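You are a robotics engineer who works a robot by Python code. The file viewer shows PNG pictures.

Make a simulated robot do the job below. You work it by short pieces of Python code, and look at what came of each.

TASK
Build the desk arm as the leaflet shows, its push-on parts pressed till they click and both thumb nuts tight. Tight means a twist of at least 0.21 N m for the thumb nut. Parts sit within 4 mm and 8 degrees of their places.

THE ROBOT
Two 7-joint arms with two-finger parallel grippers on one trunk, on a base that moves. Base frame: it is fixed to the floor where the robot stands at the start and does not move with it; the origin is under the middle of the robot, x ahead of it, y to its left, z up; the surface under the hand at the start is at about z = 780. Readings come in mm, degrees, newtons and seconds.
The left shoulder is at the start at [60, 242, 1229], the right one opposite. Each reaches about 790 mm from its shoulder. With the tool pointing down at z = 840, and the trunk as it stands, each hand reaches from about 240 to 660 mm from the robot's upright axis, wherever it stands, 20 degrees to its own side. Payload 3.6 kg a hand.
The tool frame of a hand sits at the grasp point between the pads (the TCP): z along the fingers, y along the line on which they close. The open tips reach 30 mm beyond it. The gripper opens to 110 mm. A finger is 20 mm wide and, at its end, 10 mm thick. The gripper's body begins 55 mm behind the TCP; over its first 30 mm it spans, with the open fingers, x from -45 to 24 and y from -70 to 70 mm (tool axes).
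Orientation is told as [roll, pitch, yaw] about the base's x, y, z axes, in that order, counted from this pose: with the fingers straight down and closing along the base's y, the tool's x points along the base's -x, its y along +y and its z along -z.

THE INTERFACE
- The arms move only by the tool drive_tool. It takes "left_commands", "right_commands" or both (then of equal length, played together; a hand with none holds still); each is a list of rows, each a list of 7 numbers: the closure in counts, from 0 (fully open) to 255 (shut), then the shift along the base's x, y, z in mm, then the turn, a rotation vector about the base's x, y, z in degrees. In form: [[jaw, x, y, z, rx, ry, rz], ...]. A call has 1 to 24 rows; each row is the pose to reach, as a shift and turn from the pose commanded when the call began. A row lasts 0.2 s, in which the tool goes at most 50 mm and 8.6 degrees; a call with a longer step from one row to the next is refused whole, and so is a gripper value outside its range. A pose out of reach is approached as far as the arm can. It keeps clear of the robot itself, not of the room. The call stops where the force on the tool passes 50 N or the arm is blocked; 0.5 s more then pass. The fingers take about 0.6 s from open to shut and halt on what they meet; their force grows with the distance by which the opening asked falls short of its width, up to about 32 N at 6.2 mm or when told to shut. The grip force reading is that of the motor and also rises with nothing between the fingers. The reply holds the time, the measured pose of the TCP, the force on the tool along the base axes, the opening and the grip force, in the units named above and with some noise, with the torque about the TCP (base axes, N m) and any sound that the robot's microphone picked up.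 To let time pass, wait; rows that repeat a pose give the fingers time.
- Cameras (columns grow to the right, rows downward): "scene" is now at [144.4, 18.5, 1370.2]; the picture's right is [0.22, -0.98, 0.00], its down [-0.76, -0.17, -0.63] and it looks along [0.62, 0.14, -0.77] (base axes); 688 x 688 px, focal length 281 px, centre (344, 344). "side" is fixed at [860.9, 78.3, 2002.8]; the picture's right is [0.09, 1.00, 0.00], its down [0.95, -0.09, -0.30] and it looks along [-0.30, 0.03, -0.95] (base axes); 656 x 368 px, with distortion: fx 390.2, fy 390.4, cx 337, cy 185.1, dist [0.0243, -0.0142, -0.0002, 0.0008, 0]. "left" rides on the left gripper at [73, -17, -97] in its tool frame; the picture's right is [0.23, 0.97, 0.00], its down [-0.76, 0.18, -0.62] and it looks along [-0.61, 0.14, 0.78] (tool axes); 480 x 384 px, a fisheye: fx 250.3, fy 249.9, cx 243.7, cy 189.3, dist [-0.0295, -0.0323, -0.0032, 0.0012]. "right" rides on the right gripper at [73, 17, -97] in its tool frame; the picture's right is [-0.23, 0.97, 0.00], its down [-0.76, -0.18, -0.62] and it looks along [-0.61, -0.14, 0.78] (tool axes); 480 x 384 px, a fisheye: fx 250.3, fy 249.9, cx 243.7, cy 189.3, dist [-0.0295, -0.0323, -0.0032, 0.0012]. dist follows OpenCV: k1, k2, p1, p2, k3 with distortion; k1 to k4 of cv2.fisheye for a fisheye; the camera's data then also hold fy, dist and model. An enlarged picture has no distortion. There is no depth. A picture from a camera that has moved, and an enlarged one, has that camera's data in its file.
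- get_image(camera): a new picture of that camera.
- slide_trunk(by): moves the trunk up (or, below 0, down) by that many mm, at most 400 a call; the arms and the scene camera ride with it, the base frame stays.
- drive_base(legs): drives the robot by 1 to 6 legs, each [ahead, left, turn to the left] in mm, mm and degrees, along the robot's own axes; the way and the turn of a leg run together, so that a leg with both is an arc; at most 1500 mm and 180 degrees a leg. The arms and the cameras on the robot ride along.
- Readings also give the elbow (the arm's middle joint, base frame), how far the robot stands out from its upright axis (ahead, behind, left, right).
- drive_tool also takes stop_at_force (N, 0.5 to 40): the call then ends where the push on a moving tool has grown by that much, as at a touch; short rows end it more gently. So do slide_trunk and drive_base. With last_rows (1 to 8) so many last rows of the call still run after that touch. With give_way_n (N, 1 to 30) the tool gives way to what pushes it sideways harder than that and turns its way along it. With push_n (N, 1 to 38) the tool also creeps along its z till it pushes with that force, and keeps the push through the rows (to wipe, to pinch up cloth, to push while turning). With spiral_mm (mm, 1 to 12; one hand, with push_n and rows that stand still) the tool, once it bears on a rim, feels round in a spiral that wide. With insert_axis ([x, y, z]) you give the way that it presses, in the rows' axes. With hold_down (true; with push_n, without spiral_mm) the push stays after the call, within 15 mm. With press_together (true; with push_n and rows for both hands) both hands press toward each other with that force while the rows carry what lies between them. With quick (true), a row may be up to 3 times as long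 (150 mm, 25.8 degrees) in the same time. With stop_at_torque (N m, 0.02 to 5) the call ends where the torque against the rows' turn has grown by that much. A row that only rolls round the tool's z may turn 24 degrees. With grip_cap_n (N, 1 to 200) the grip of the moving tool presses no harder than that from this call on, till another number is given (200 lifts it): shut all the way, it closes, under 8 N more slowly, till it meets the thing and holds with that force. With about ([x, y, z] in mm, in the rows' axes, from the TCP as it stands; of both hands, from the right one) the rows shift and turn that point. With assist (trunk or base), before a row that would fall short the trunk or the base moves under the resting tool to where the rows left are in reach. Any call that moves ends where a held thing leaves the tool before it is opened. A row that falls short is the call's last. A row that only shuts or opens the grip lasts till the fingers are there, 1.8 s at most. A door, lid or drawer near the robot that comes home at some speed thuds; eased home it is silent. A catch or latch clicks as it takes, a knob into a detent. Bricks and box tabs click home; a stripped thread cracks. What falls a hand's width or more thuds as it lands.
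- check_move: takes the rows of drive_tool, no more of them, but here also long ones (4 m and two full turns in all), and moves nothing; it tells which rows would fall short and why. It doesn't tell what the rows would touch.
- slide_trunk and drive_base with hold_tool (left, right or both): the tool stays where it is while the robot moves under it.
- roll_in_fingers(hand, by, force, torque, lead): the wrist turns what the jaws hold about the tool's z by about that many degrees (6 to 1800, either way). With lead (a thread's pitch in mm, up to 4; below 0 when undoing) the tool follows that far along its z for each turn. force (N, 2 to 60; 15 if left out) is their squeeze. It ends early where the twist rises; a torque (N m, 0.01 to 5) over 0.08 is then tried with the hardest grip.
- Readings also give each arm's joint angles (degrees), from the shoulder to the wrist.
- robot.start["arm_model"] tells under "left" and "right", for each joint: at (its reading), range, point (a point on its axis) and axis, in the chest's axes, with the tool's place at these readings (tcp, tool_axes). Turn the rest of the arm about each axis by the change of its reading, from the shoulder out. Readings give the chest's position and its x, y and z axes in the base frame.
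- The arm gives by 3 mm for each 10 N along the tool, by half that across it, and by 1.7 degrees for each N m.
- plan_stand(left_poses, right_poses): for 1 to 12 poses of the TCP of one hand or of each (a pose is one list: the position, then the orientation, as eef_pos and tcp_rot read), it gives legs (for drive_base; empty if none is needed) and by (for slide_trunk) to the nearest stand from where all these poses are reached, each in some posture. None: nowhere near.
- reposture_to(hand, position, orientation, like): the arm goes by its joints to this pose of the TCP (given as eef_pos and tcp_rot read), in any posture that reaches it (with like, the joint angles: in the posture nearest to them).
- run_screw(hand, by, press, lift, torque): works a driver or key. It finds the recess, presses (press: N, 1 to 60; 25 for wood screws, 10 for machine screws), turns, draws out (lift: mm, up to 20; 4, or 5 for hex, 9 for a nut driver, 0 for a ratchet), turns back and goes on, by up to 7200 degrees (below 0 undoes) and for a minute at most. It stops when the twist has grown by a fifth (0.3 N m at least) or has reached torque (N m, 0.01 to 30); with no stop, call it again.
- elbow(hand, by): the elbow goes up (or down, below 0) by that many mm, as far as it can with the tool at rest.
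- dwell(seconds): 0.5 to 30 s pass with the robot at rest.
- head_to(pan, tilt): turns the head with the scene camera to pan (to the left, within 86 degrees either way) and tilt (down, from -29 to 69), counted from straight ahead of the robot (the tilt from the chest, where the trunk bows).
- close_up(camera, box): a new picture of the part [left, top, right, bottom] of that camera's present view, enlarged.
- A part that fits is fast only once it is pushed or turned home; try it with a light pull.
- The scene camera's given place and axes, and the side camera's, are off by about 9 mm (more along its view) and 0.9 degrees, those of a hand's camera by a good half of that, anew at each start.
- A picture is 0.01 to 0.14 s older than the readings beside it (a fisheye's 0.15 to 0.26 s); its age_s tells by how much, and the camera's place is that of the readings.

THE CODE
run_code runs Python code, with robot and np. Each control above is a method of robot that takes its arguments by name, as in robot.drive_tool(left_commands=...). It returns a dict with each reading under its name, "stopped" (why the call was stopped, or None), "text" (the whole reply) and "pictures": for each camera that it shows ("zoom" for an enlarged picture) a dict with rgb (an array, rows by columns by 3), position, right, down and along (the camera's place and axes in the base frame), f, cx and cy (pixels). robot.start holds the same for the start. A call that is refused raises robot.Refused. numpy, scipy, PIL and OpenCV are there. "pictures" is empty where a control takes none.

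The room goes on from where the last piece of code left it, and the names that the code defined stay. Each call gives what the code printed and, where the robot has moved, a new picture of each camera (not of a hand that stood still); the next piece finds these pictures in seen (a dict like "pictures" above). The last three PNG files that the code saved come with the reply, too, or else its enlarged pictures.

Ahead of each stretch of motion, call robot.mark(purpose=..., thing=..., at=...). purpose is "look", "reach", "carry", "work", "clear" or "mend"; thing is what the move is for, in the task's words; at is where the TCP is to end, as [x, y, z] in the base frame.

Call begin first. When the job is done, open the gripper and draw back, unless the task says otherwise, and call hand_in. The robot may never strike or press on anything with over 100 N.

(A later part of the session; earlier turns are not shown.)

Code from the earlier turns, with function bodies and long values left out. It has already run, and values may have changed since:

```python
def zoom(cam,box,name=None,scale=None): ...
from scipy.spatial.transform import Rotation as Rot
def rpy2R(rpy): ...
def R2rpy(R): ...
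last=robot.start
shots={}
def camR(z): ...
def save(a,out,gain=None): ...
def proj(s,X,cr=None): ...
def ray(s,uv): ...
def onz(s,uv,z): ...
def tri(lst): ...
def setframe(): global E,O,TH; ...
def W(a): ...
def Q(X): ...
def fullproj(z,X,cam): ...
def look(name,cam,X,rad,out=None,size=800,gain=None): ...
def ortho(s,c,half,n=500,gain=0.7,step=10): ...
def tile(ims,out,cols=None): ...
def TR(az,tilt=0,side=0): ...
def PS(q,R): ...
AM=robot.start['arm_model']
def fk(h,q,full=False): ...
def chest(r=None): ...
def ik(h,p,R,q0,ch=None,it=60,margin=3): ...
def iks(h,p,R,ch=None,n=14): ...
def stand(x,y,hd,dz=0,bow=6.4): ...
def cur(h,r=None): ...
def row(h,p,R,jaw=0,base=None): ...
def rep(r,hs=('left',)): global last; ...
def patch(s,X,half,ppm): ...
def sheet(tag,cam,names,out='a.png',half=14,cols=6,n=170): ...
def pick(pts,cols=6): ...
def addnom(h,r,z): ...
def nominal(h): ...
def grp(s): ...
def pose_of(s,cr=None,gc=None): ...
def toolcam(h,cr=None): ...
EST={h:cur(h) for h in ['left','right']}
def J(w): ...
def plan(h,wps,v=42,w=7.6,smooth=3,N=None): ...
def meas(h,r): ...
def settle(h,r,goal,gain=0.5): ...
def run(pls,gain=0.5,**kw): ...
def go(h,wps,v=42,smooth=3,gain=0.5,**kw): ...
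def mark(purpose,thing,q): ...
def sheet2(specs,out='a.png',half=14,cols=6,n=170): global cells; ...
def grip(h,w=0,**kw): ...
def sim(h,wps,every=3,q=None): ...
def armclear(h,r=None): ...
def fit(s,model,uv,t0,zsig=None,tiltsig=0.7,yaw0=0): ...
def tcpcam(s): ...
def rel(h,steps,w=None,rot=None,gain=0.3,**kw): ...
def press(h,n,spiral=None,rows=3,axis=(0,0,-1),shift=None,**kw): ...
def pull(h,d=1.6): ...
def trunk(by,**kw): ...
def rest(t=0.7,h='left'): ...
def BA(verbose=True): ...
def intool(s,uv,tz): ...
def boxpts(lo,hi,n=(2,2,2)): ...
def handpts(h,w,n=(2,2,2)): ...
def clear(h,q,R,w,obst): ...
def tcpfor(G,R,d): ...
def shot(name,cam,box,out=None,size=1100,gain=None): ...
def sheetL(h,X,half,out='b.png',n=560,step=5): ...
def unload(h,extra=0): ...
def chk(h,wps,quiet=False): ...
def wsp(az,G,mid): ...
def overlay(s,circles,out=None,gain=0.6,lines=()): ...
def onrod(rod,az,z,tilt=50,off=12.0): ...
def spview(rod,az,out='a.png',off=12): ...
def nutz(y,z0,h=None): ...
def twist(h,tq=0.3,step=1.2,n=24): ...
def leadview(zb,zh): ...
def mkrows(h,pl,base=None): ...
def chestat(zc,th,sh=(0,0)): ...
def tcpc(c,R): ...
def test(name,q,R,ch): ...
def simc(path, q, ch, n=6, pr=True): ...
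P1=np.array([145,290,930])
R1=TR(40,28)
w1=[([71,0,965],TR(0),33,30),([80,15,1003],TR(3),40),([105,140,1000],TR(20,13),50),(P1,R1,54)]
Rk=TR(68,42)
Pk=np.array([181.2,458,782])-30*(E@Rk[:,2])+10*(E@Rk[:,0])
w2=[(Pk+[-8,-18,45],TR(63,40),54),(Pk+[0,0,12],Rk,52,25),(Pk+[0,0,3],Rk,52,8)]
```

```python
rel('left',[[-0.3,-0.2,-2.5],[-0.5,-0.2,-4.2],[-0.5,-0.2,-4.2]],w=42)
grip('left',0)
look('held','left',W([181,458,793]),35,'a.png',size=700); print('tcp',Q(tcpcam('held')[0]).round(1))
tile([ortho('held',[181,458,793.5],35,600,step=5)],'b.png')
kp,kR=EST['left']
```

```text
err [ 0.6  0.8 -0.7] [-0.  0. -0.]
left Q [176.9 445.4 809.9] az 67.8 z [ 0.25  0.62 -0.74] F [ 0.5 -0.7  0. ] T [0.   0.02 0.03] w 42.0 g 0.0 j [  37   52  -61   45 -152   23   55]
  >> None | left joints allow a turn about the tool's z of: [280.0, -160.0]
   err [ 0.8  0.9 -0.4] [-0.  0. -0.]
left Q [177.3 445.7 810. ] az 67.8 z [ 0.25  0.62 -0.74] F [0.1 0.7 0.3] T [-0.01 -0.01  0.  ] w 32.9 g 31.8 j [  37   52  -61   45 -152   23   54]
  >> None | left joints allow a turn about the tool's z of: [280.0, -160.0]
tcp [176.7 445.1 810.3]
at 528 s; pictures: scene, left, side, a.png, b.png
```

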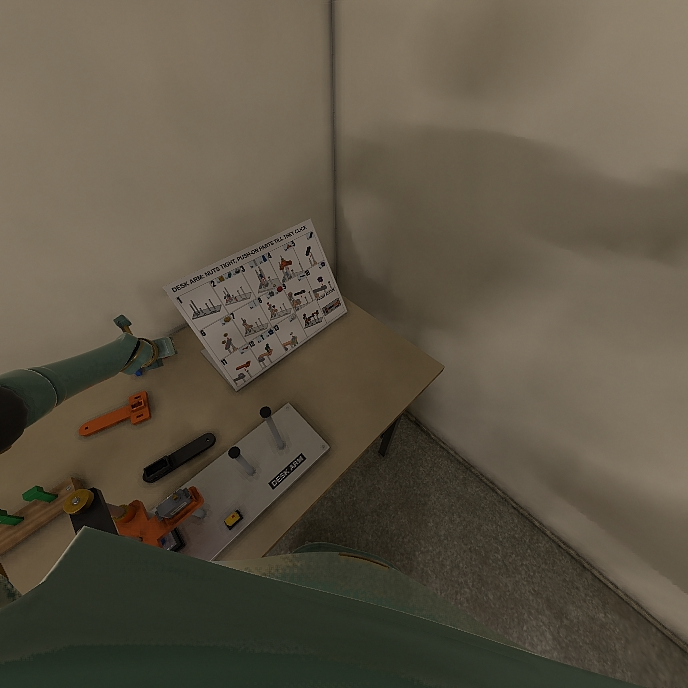

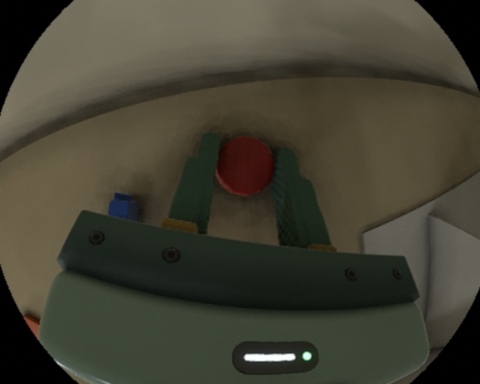

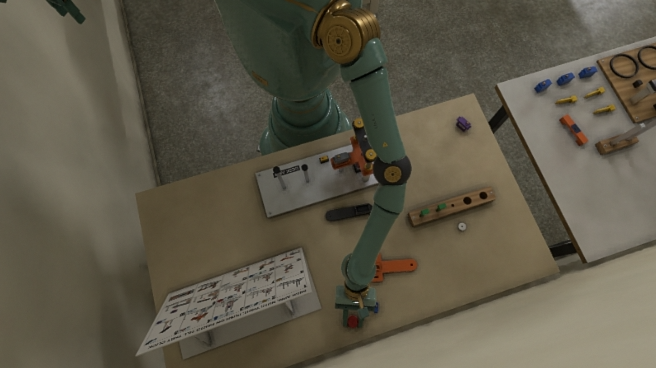

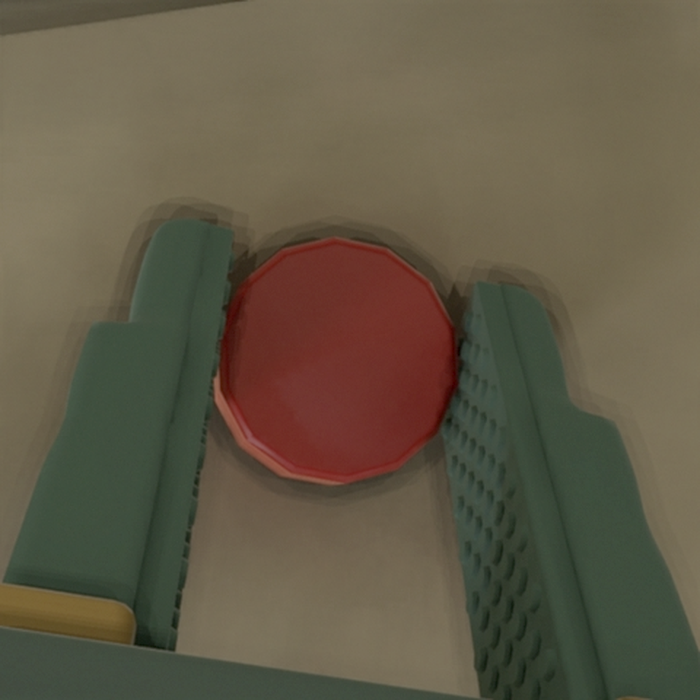

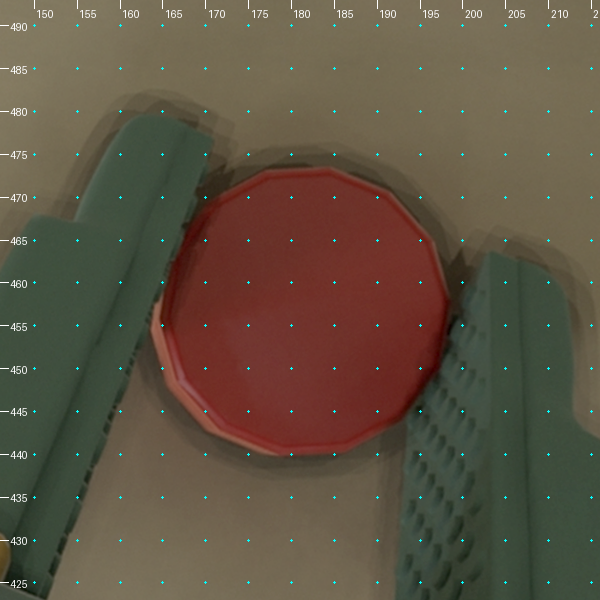

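```python
kg=kR.T@(W([181.5,456.8,779.5])-kp); print(kg)
def kpose(a,c):
    R=Rot.from_euler('z',a-67.8,degrees=True).as_matrix()@kR
    return Q(W(c)-R@kg),R
q0=np.array(last['left_joint angles'])
for th,a in[(-20,-30),(-20,-20),(-15,-15),(-10,-10)]:
    print('==',th,a)
    A=kpose(62,[176,445,810]); B=kpose(15,[110,230,1000])
    q=simc([(Q(kp),kR),A,B],q0,chest())
    for t in np.linspace(-44.5,th,10): q,e,el=ik('left',W(B[0]),B[1],q,chestat(1295,t),margin=1)
    print('   turned',q.round(),round(e,4),Q(el).round())
    q=simc([B,kpose(a+10,[30,80,1045]),kpose(a,[0,0,1035]),kpose(a,[0,0,1003])],q,chestat(1295,th))
```

```text
[-11.09  -0.01  31.36]
== -20 -30
   [170. 434. 841.] [  34.   61.  -62.   59. -151.   24.   54.] 0.0005 [ -50.  152. 1152.]
   [  98.  227. 1031.] [  30.  115.  -75.  123. -161.   -5.   66.] 0.0001 [-186.  100. 1394.]
   turned [ -49.  126.   12.  109. -159.   -6.   77.] 0.0001 [-192.   95. 1387.]
   [  18.   84. 1076.] [ -18.  129.  -22.  127. -163.  -33.   62.] 0.0 [-233.   35. 1458.]
   [ -11.    6. 1066.] [ -15.  131.  -33.  138. -163.  -30.   45.] 0.0 [-235.   24. 1469.]
   [ -11.    6. 1034.] [ -23.  127.  -29.  136. -163.  -26.   40.] 0.0004 [-236.   45. 1440.]
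== -20 -20
   [170. 434. 841.] [  34.   61.  -62.   59. -151.   24.   54.] 0.0005 [ -50.  152. 1152.]
   [  98.  227. 1031.] [  30.  115.  -75.  123. -161.   -5.   66.] 0.0001 [-186.  100. 1394.]
   turned [ -49.  126.   12.  109. -159.   -6.   77.] 0.0001 [-192.   95. 1387.]
   [  18.   82. 1076.] [ -13.  126.  -26.  132. -163.  -23.   63.] 0.0 [-252.   22. 1454.]
   [ -12.    4. 1066.] [  -8.  128.  -40.  142. -163.  -22.   46.] 0.0 [-260.    7. 1463.]
   [ -12.    4. 1034.] [ -15.  122.  -37.  139. -163.  -18.   40.] 0.0004 [-265.   27. 1431.]
== -15 -15
   [170. 434. 841.] [  34.   61.  -62.   59. -151.   24.   54.] 0.0005 [ -50.  152. 1152.]
   [  98.  227. 1031.] [  30.  115.  -75.  123. -161.   -5.   66.] 0.0001 [-186.  100. 1394.]
   turned [ -55.  133.   19.  104. -157.   -8.   79.] 0.0001 [-188.   86. 1386.]
   [  17.   81. 1076.] [ -21.  127.  -14.  132. -163.  -18.   66.] 0.0 [-264.   12. 1448.]
   [ -12.    3. 1066.] [ -14.  127.  -29.  142. -163.  -18.   50.] 0.0 [-278.   -7. 1455.]
   [ -12.    3. 1034.] [ -23.  122.  -25.  139. -163.  -14.   44.] 0.0004 [-283.   12. 1423.]
== -10 -10
   [170. 434. 841.] [  34.   61.  -62.   59. -151.   24.   54.] 0.0005 [ -50.  152. 1152.]
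   [  98.  227. 1031.] [  30.  115.  -75.  123. -161.   -5.   66.] 0.0001 [-186.  100. 1394.]
   turned [ -59.  141.   23.  100. -156.  -11.   81.] 0.0001 [-182.   75. 1384.]
   [  17.   80. 1076.] [ -29.  129.   -3.  131. -163.  -13.   69.] 0.0 [-273.    1. 1443.]
   [ -12.    2. 1066.] [ -22.  127.  -17.  141. -163.  -14.   53.] 0.0 [-293.  -20. 1447.]
   [ -12.    2. 1034.] [ -31.  123.  -13.  138. -163.  -10.   47.] 0.0004 [-298.   -3. 1415.]
at 528 s; pictures: none, as the robot has not moved
```

```python
for th,a in[(-44.5,-90),(-44.5,-75),(-20,-70),(-20,-55)]:
    print('==',th,a)
    A=([172,432,845],TR(62,38)); B=([110,260,985],TR(0,20))
    q=simc([(Q(kp),kR),A,B],q0,chest())
    for t in np.linspace(-44.5,th,10): q,e,el=ik('left',W(B[0]),B[1],q,chestat(1295,t),margin=1)
    print('   turned',q.round(),round(e,4),Q(el).round())
    q=simc([B,([40,120,1065],TR(a+15,35)),kpose(a,[0,0,1035]),kpose(a,[0,0,1003])],q,chestat(1295,th))
a=-90
w3=[([172,432,845],TR(62,38),None,30),([110,260,985],TR(0,20)),([40,120,1065],TR(a+15,35)),kpose(a,[0,0,1030]),kpose(a,[0,0,1003])]
chk('left',w3)
```

```text
== -44.5 -90
   [172 432 845] [  39.   62.  -66.   59. -140.   27.   45.] 0.0001 [ -46.  157. 1161.]
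   [110 260 985] [ 45.  99. -72. 107. -93.  47. -44.] 0.0002 [-167.  135. 1315.]
   turned [ 45.  99. -73. 107. -92.  47. -44.] 0.0001 [-166.  137. 1318.]
   [  40  120 1065] [  46.  113.  -72.  119.  -74.   82. -140.] 0.0001 [-200.   98. 1371.]
   [   0.   13. 1066.] [  44.  119.  -79.  137.  -77.   79. -146.] 0.0 [-210.   77. 1396.]
   [   0.   13. 1034.] [  42.  114.  -83.  135.  -79.   73. -145.] 0.0002 [-202.   94. 1377.]
== -44.5 -75
   [172 432 845] [  39.   62.  -66.   59. -140.   27.   45.] 0.0001 [ -46.  157. 1161.]
   [110 260 985] [ 45.  99. -72. 107. -93.  47. -44.] 0.0002 [-167.  135. 1315.]
   turned [ 45.  99. -73. 107. -92.  47. -44.] 0.0001 [-166.  137. 1318.]
   [  40  120 1065] [  50.  117.  -78.  122.  -67.   72. -129.] 0.0001 [-215.   80. 1380.]
   [  -3.   12. 1066.] [  48.  125.  -87.  137.  -69.   71. -142.] 0.0 [-227.   50. 1407.]
   [  -3.   12. 1034.] [  47.  120.  -92.  135.  -71.   65. -140.] 0.0002 [-220.   69. 1389.]
== -20 -70
   [172 432 845] [  39.   62.  -66.   59. -140.   27.   45.] 0.0001 [ -46.  157. 1161.]
   [110 260 985] [ 45.  99. -72. 107. -93.  47. -44.] 0.0002 [-167.  135. 1315.]
   turned [  62.   57.  -67.   87. -119.   79.  -55.] 0.0 [-190.   95. 1201.]
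   [  40  120 1065] [  62.   75.  -67.  108.  -94.   97. -114.] 0.0 [-269.   60. 1249.]
   [  -4.   12. 1066.] [  56.   86.  -69.  126.  -88.   94. -123.] 0.0 [-309.   25. 1273.]
   [  -4.   12. 1034.] [  53.   84.  -72.  124.  -89.   90. -124.] 0.0002 [-304.   29. 1262.]
== -20 -55
   [172 432 845] [  39.   62.  -66.   59. -140.   27.   45.] 0.0001 [ -46.  157. 1161.]
   [110 260 985] [ 45.  99. -72. 107. -93.  47. -44.] 0.0002 [-167.  135. 1315.]
   turned [  62.   57.  -67.   87. -119.   79.  -55.] 0.0 [-190.   95. 1201.]
   [  40  120 1065] [ 56.  80. -62. 113. -90.  84. -97.] 0.0 [-290.   43. 1257.]
   [  -7.   10. 1066.] [  50.   93.  -66.  130.  -80.   79. -112.] 0.0 [-330.   -0. 1298.]
   [  -7.   10. 1034.] [  47.   91.  -69.  128.  -81.   74. -113.] 0.0002 [-325.    7. 1286.]
left 26 rows: every row is in reach
at 528 s; pictures: scene, side
```

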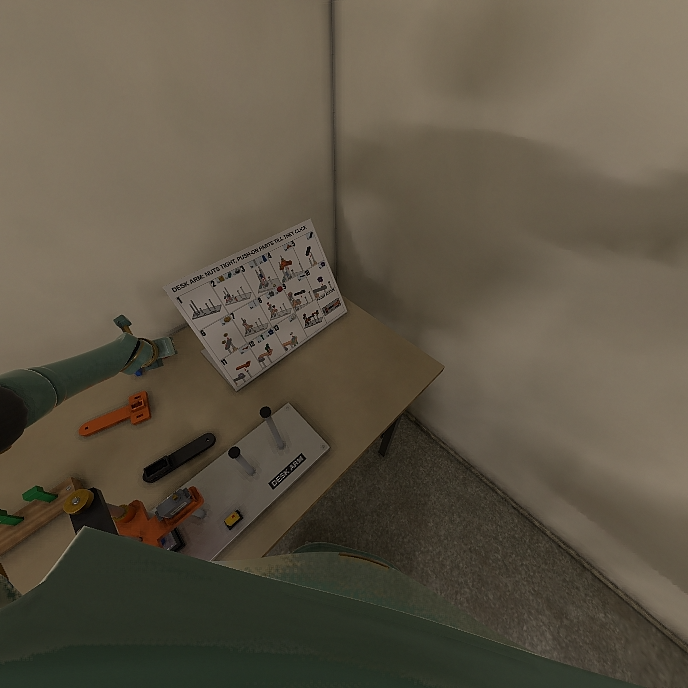

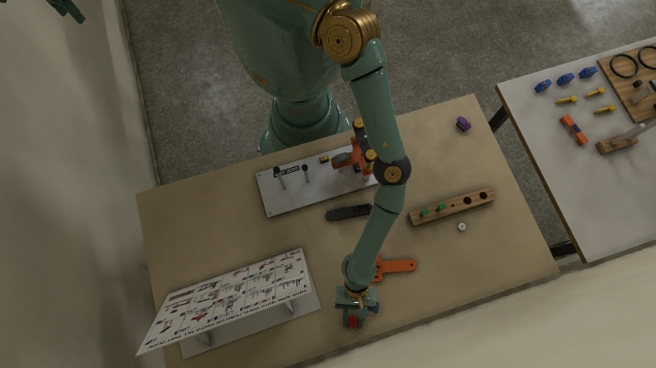

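```python
a=-55
mark('carry','red knob',kpose(a,[0,0,1022])[0])
w3=[([172,432,845],TR(62,39),None,30),([110,260,985],TR(0,22))]
go('left',w3)
r=robot.drive_base(legs=[[0,0,24]],hold_tool='left')
for h in EST: settle(h,r,None)
rep(r,('left',)); print(r['robot x, y, heading'])
w4=[([35,115,1068],TR(a+15,36)),kpose(a,[0,0,1034]),kpose(a,[0,0,1024])+(None,12)]
if chk('left',w4):
    go('left',w4); armclear('left'); rest(0.8)
    look('held','left',W([0,0,1020]),55,'a.png',size=800); print('tcp',Q(tcpcam('held')[0]).round(1), 'knob bottom',Q(EST['left'][0]+EST['left'][1]@kg).round(1))
    look('sc','scene',W([0,0,1015]),45,'b.png',size=800)
```

```text
err [ 0.9 -0.8 -2.3] [ 0.1 -0.4 -0.1]
left Q [110.9 259.2 982.7] az -0.1 z [ 0.38  0.   -0.93] F [ 0.1  0.7 -0.4] T [ 0.01  0.05 -0.01] w 32.9 g 31.9 j [ 44 100 -73 107 -89  44 -46]
  >> None | left joints allow a turn about the tool's z of: [120.0, -210.0]
left Q [110.6 259.7 982.7] az 0.2 z [ 0.38  0.   -0.93] F [ 0.  -0.4 -0.4] T [0.02 0.01 0.  ] w 32.9 g 31.8 j [  62   58  -69   88 -115   75  -54]
[110.0, 19.3, -19.9]
left 12 rows: every row is in reach
   err [1.6 0.7 1.8] [ 0.1 -0.2 -0. ]
left Q [  -5.6   11.  1056.6] az -55.0 z [ 0.39 -0.55 -0.74] F [ 0.1 -0.1 -0.6] T [0.01 0.01 0.01] w 32.9 g 32.1 j [  49   93  -67  130  -80   78 -112]
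  >> None | left joints allow a turn about the tool's z of: [60.0, -280.0]
elbow [-330.    4. 1292.] wrist [ -78.  113. 1200.] forearm axis to rods [265. 218.]
   err [0.9 0.5 1. ] [ 0.1 -0.1  0.2]
left Q [  -5.5   11.2 1056.7] az -54.8 z [ 0.39 -0.54 -0.74] F [-0.4 -0.4  0.8] T [0.01 0.01 0.03] w 32.9 g 32.5 j [  49   93  -67  130  -80   78 -112]
tcp [  -5.9   11.  1056.3] knob bottom [   1.5    0.7 1025.5]
at 538 s; pictures: scene, right, left, side, a.png, b.png
```

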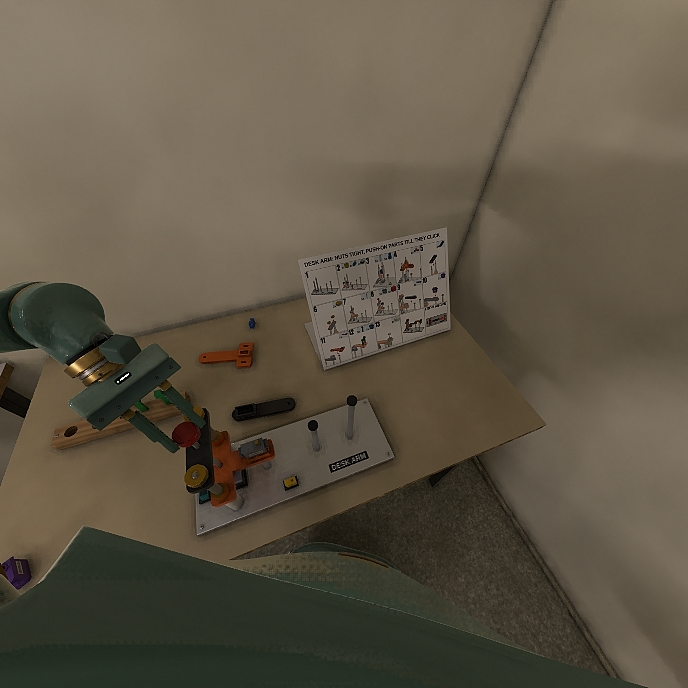

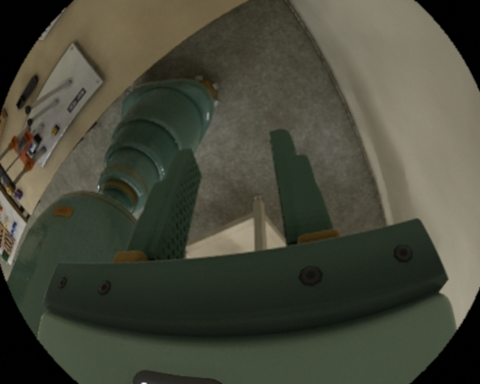

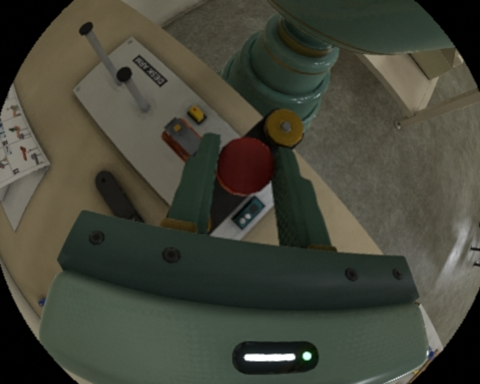

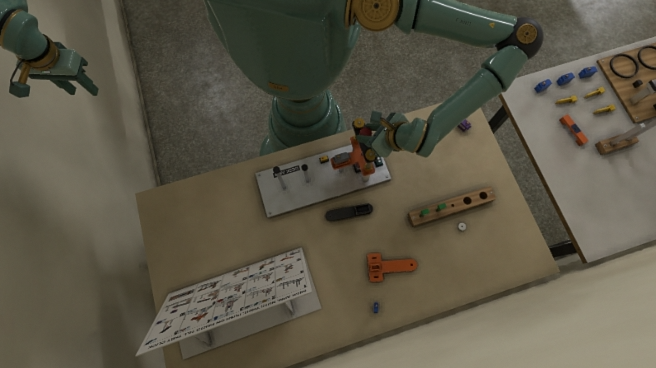

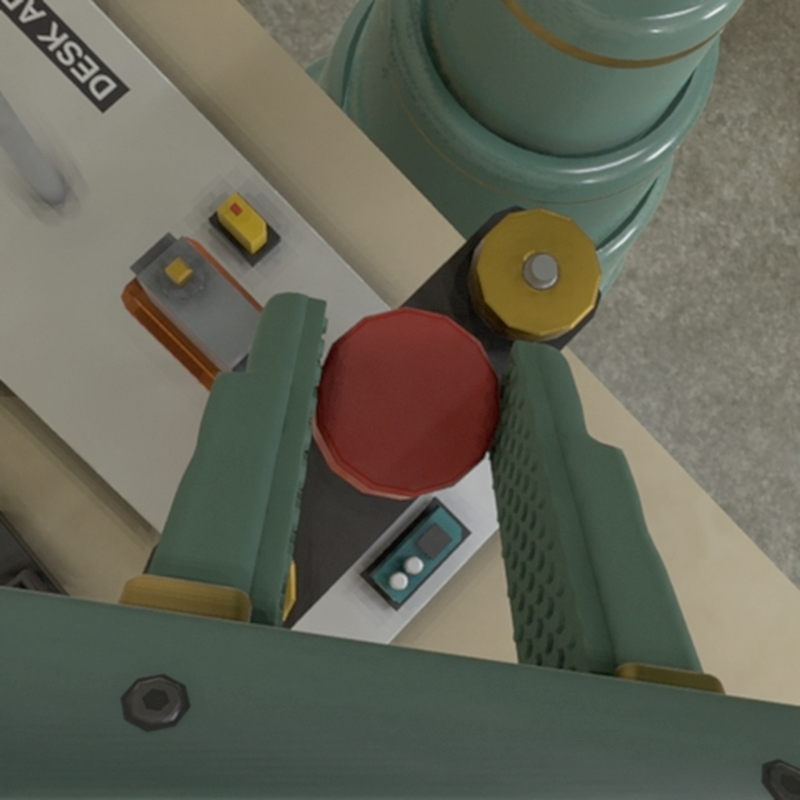

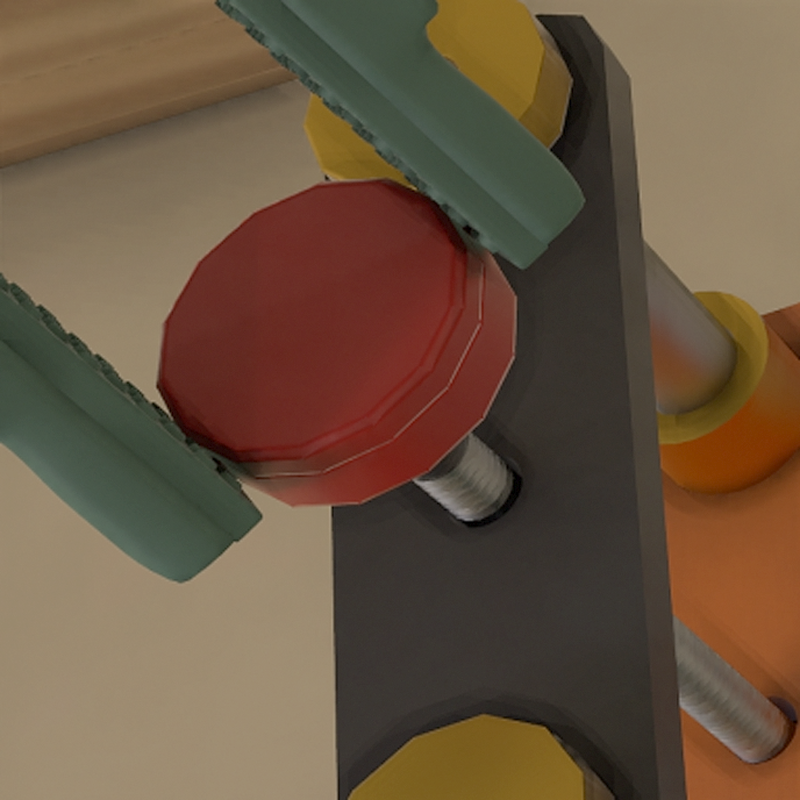

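```python
tile([ortho('held',[0,0,1039.5],25,500,step=5),ortho('held',[0,-48,1006],25,500,step=5),ortho('held',[77,0,927],25,500,step=5),
      ortho('sc',[0,0,1039.5],25,500,step=5),ortho('sc',[0,0,989],25,500,step=5),ortho('sc',[0,0,1002],25,500,step=5)],'c.png',3)
```

```text
at 538 s; pictures: c.png
```

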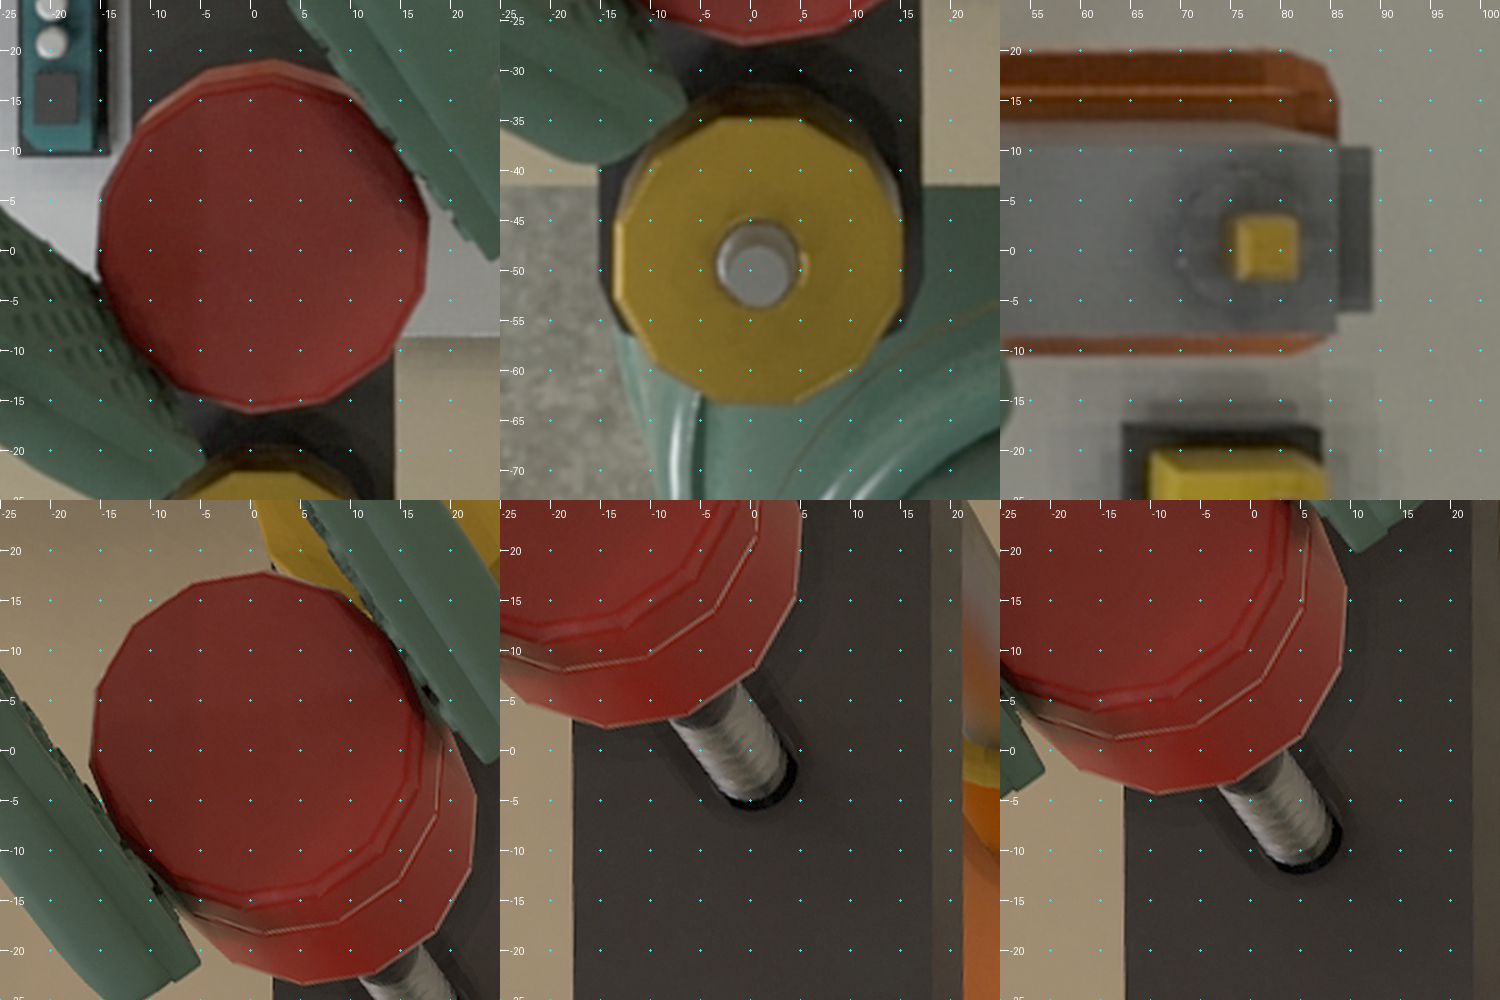

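```python
mark('work','red knob',kpose(a,[0,0,1004])[0])
r=rel('left',[[-0.5,-1.3,-v] for v in(4,8,11,14,17,20,23,25)],stop_at_force=7)
print('knob bottom',Q(EST['left'][0]+EST['left'][1]@kg).round(1))
look('sc','scene',W([0,0,1010]),45,'b.png',size=700)
```

```text
err [-0.4 -1.7  7.8] [0. 0. 0.]
left Q [  -6.8    8.  1039.1] az -54.9 z [ 0.38 -0.55 -0.74] F [-0.  -0.1  3. ] T [-0.02  0.    0.04] w 32.9 g 32.0 j [  47   92  -69  128  -81   75 -113]
  >> stopped in row 8 (left hand): the force on the tool changed by as much as was asked; the commanded pose now lies on the row's line, as far along as the tool got | left joints allow a turn about the tool's z of: [60.0, -280.0] / stopped in row 8 (left hand): the force on the tool changed by as much as was asked; the commanded pose now lies on the row's line, as far along as the tool got
knob bottom [   0.5   -2.3 1008.3]
at 540 s; pictures: scene, left, side, b.png
```

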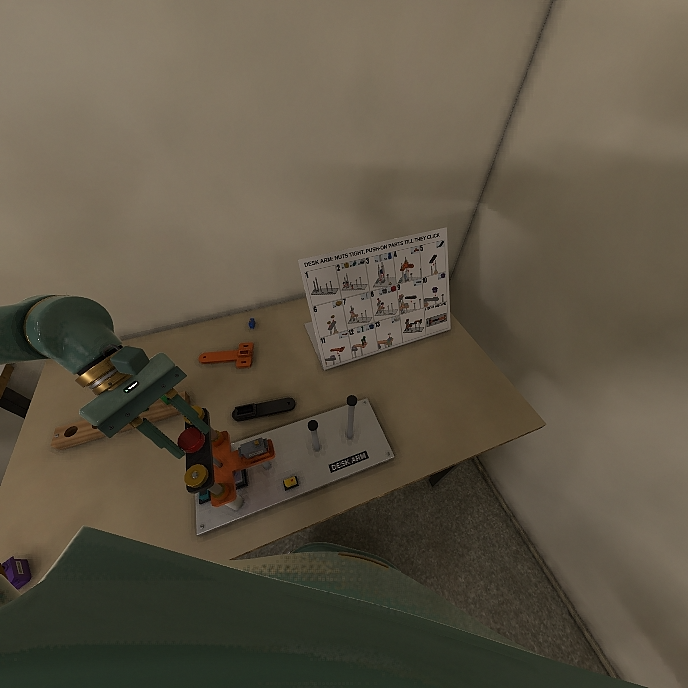

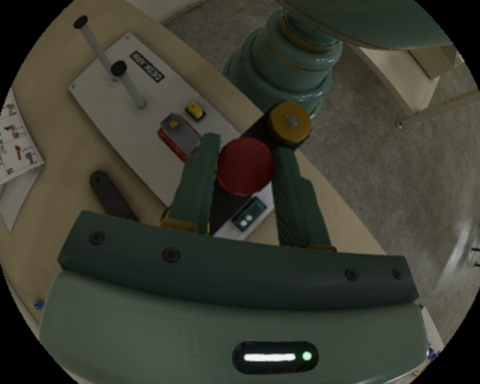

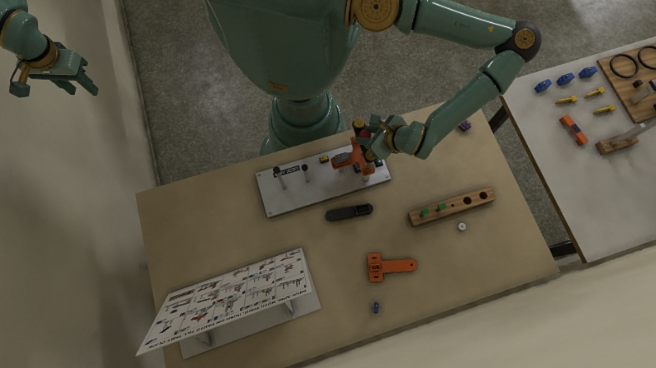

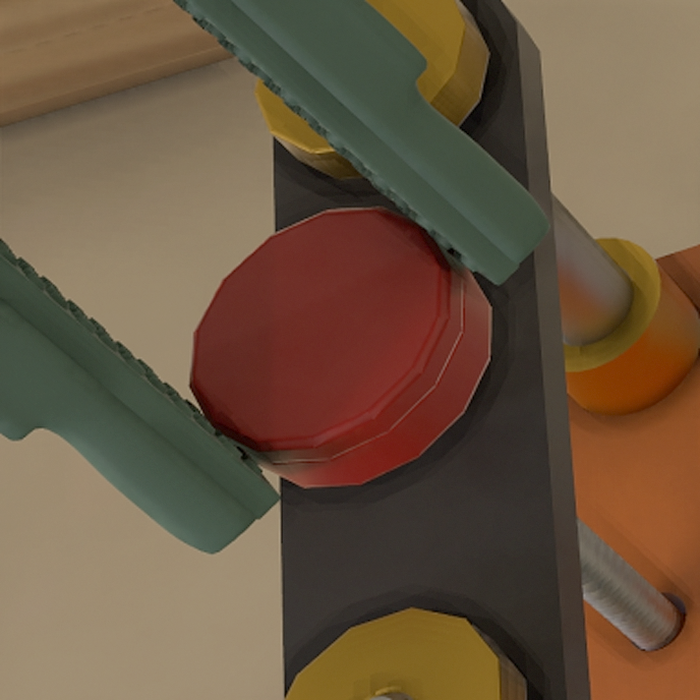

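```python
r=press('left',16)
print('knob bottom',Q(EST['left'][0]+EST['left'][1]@kg).round(1))
look('sc','scene',W([0,0,1010]),45,'b.png',size=700)
```

```text
left Q [  -6.2    9.5 1036.3] az -54.9 z [ 0.38 -0.55 -0.74] F [ 0.1 -0.3 13.7] T [-0.12  0.04  0.01] w 32.9 g 31.5 j [  47   91  -69  128  -81   75 -113]
  >> None | left joints allow a turn about the tool's z of: [60.0, -280.0] / heard: snap
knob bottom [   1.1   -0.9 1005.5]
at 541 s; pictures: scene, side, b.png
```

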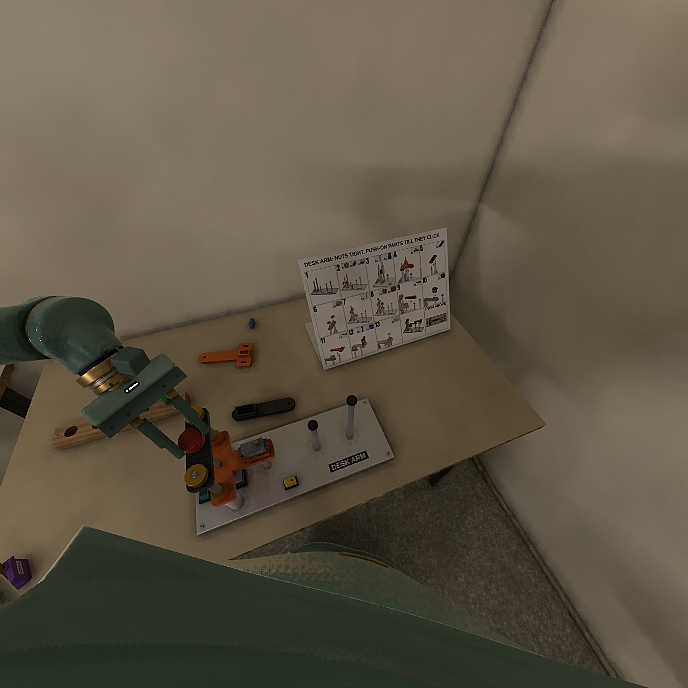

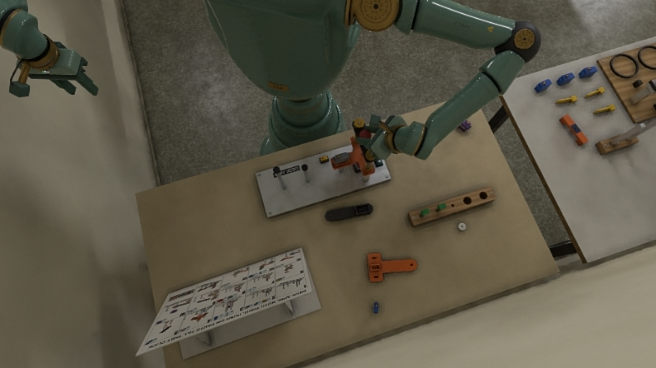

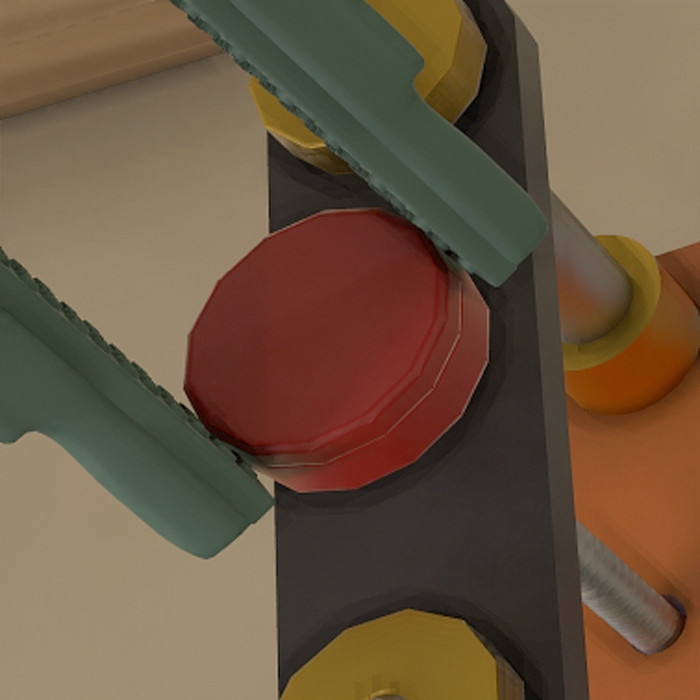

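```python
look('s0','scene',W([0,0,885]),25,size=500)
r=robot.drive_tool(left_commands=[[255,0,0,v,0,0,0] for v in(3,5.5,5.5,5.5)]); settle('left',r,None); rep(r,('left',))
print('knob bottom',Q(EST['left'][0]+EST['left'][1]@kg).round(1))
look('sc','scene',W([0,0,1010]),45,'b.png',size=700)
look('s1','scene',W([0,0,885]),25,size=500)
tile([shots['s0']['img'],shots['s1']['img']],'c.png')
```

```text
left Q [  -6.1    9.9 1038.7] az -55.0 z [ 0.38 -0.55 -0.74] F [-0.1 -0.2 -0.5] T [-0.02 -0.02  0.03] w 32.9 g 31.9 j [  47   92  -69  128  -81   75 -113]
  >> None | left joints allow a turn about the tool's z of: [60.0, -280.0]
knob bottom [   1.2   -0.5 1007.9]
at 542 s; pictures: scene, side, b.png, c.png
```

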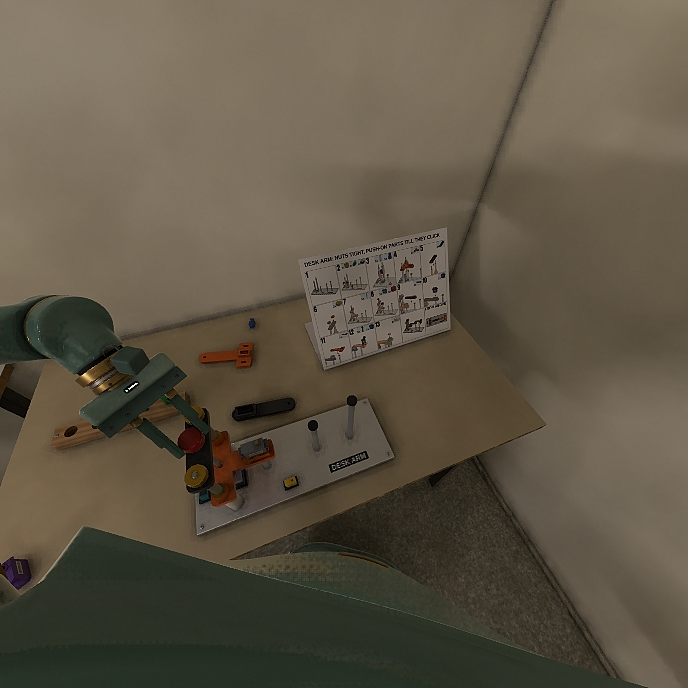

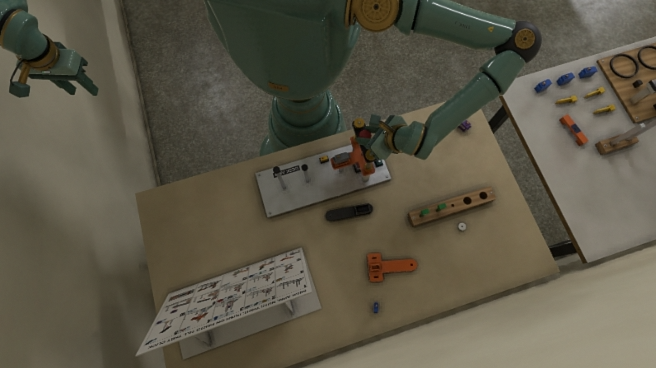

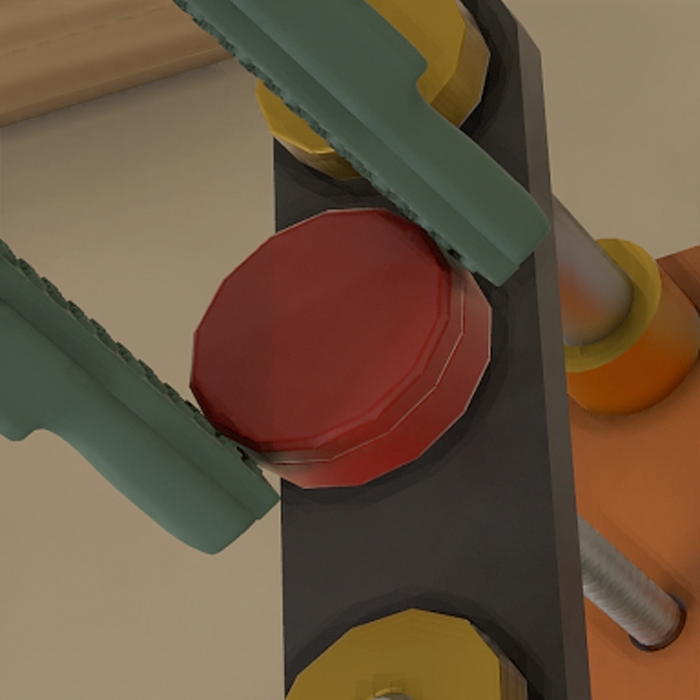

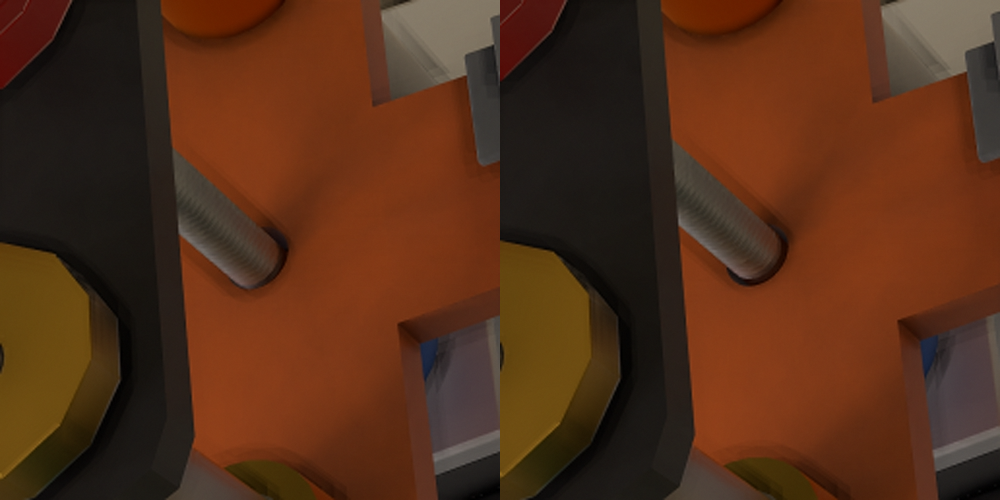

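```python
r=robot.dwell(seconds=2); print(r['text'][:700])
print(fullproj(robot.get_image(camera='right')['pictures']['right'],W([0,0,1010]),'right'),fullproj(robot.get_image(camera='right')['pictures']['right'],W([0,0,850]),'right'))
try:
    look('rr','right',W([0,0,930]),110,'a.png',size=900)
except Exception as e: print(e)
```

```text
time_s: 544.2
left_eef_pos: [433.5, 210.0, 1038.9]
left_tcp_rot: [0.1, 41.8, 47.5]
left_contact_force: [-0.7, 0.5, -0.4]
left_mean force: [-0.69, 0.56, -0.79]
left_ft_torque: [0.02, 0.03, -0.01]
left_width: 32.9
left_grasp_force: 32.3
left_joint angles: [47.1, 91.6, -68.6, 128.4, -81.2, 75.0, -112.6]
left_elbow: [356.7, 521.3, 1288.9]
right_eef_pos: [326.8, -463.5, 1221.0]
right_tcp_rot: [-0.1, 0.1, 172.3]
right_contact_force: [0.2, -0.9, 0.5]
right_mean force: [0.05, -0.12, 0.23]
right_ft_torque: [0.0, -0.04, 0.03]
right_width: 41.8
right_grasp_force: 0.1
right_joint angles: [141.4, 74.4, -121.9, 115.1, -114.8, 121.1, -15.4]
right_elbow: [49.9, -527.0, 1363.9]
trunk travel left (down, up): 
[ -1.12 180.2 ] [ 25.88 148.55]
at 544 s; pictures: scene, side, a.png
```

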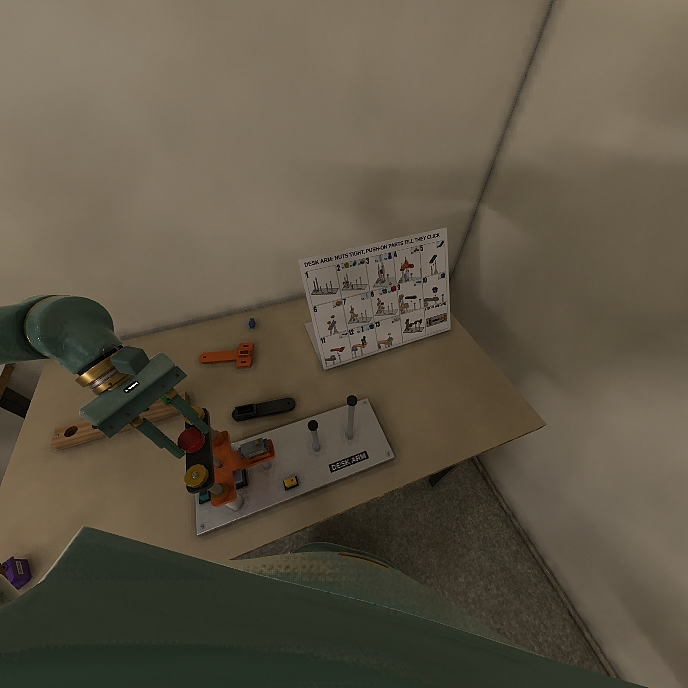

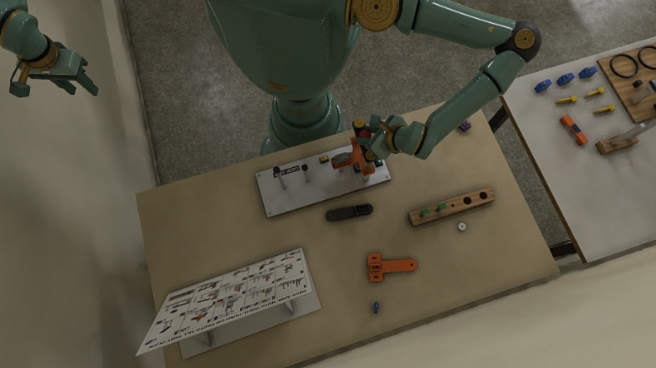

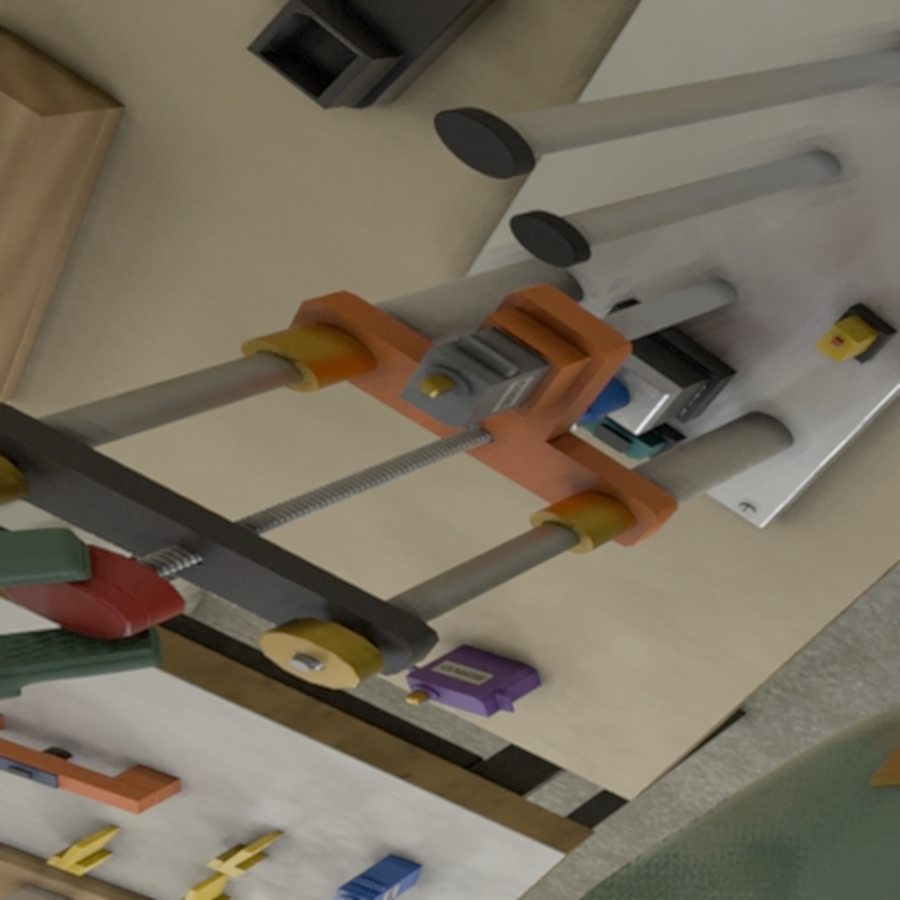

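```python
r=rel('left',[[0,-0.2,-2],[0,-0.3,-3.5]],stop_at_force=6)
look('l1','side',W([95,137,790]),75,size=1200)
look('l2','scene',W([95,137,790]),75,'a.png',size=1000)
tile([ortho('l1',[95,137,789.5],75,750,step=10),ortho('l2',[95,137,789.5],75,750,step=10)],'b.png')
look('lf','scene',W([480,260,870]),230,'c.png',size=1400)
```

```text
err [-1.4 -0.4  1.6] [0. 0. 0.]
left Q [  -7.5    9.2 1036.8] az -55.0 z [ 0.38 -0.55 -0.74] F [-0.3 -0.6  0.7] T [ 0.02  0.04 -0.01] w 32.9 g 32.0 j [  47   92  -69  128  -81   75 -113]
  >> stopped in row 2 (left hand): the force on the tool changed by as much as was asked; the commanded pose now lies on the row's line, as far along as the tool got | left joints allow a turn about the tool's z of: [60.0, -280.0] / stopped in row 2 (left hand): the force on the tool changed by as much as was asked; the commanded pose now lies on the row's line, as far along as the tool got
at 545 s; pictures: scene, side, a.png, b.png, c.png
```

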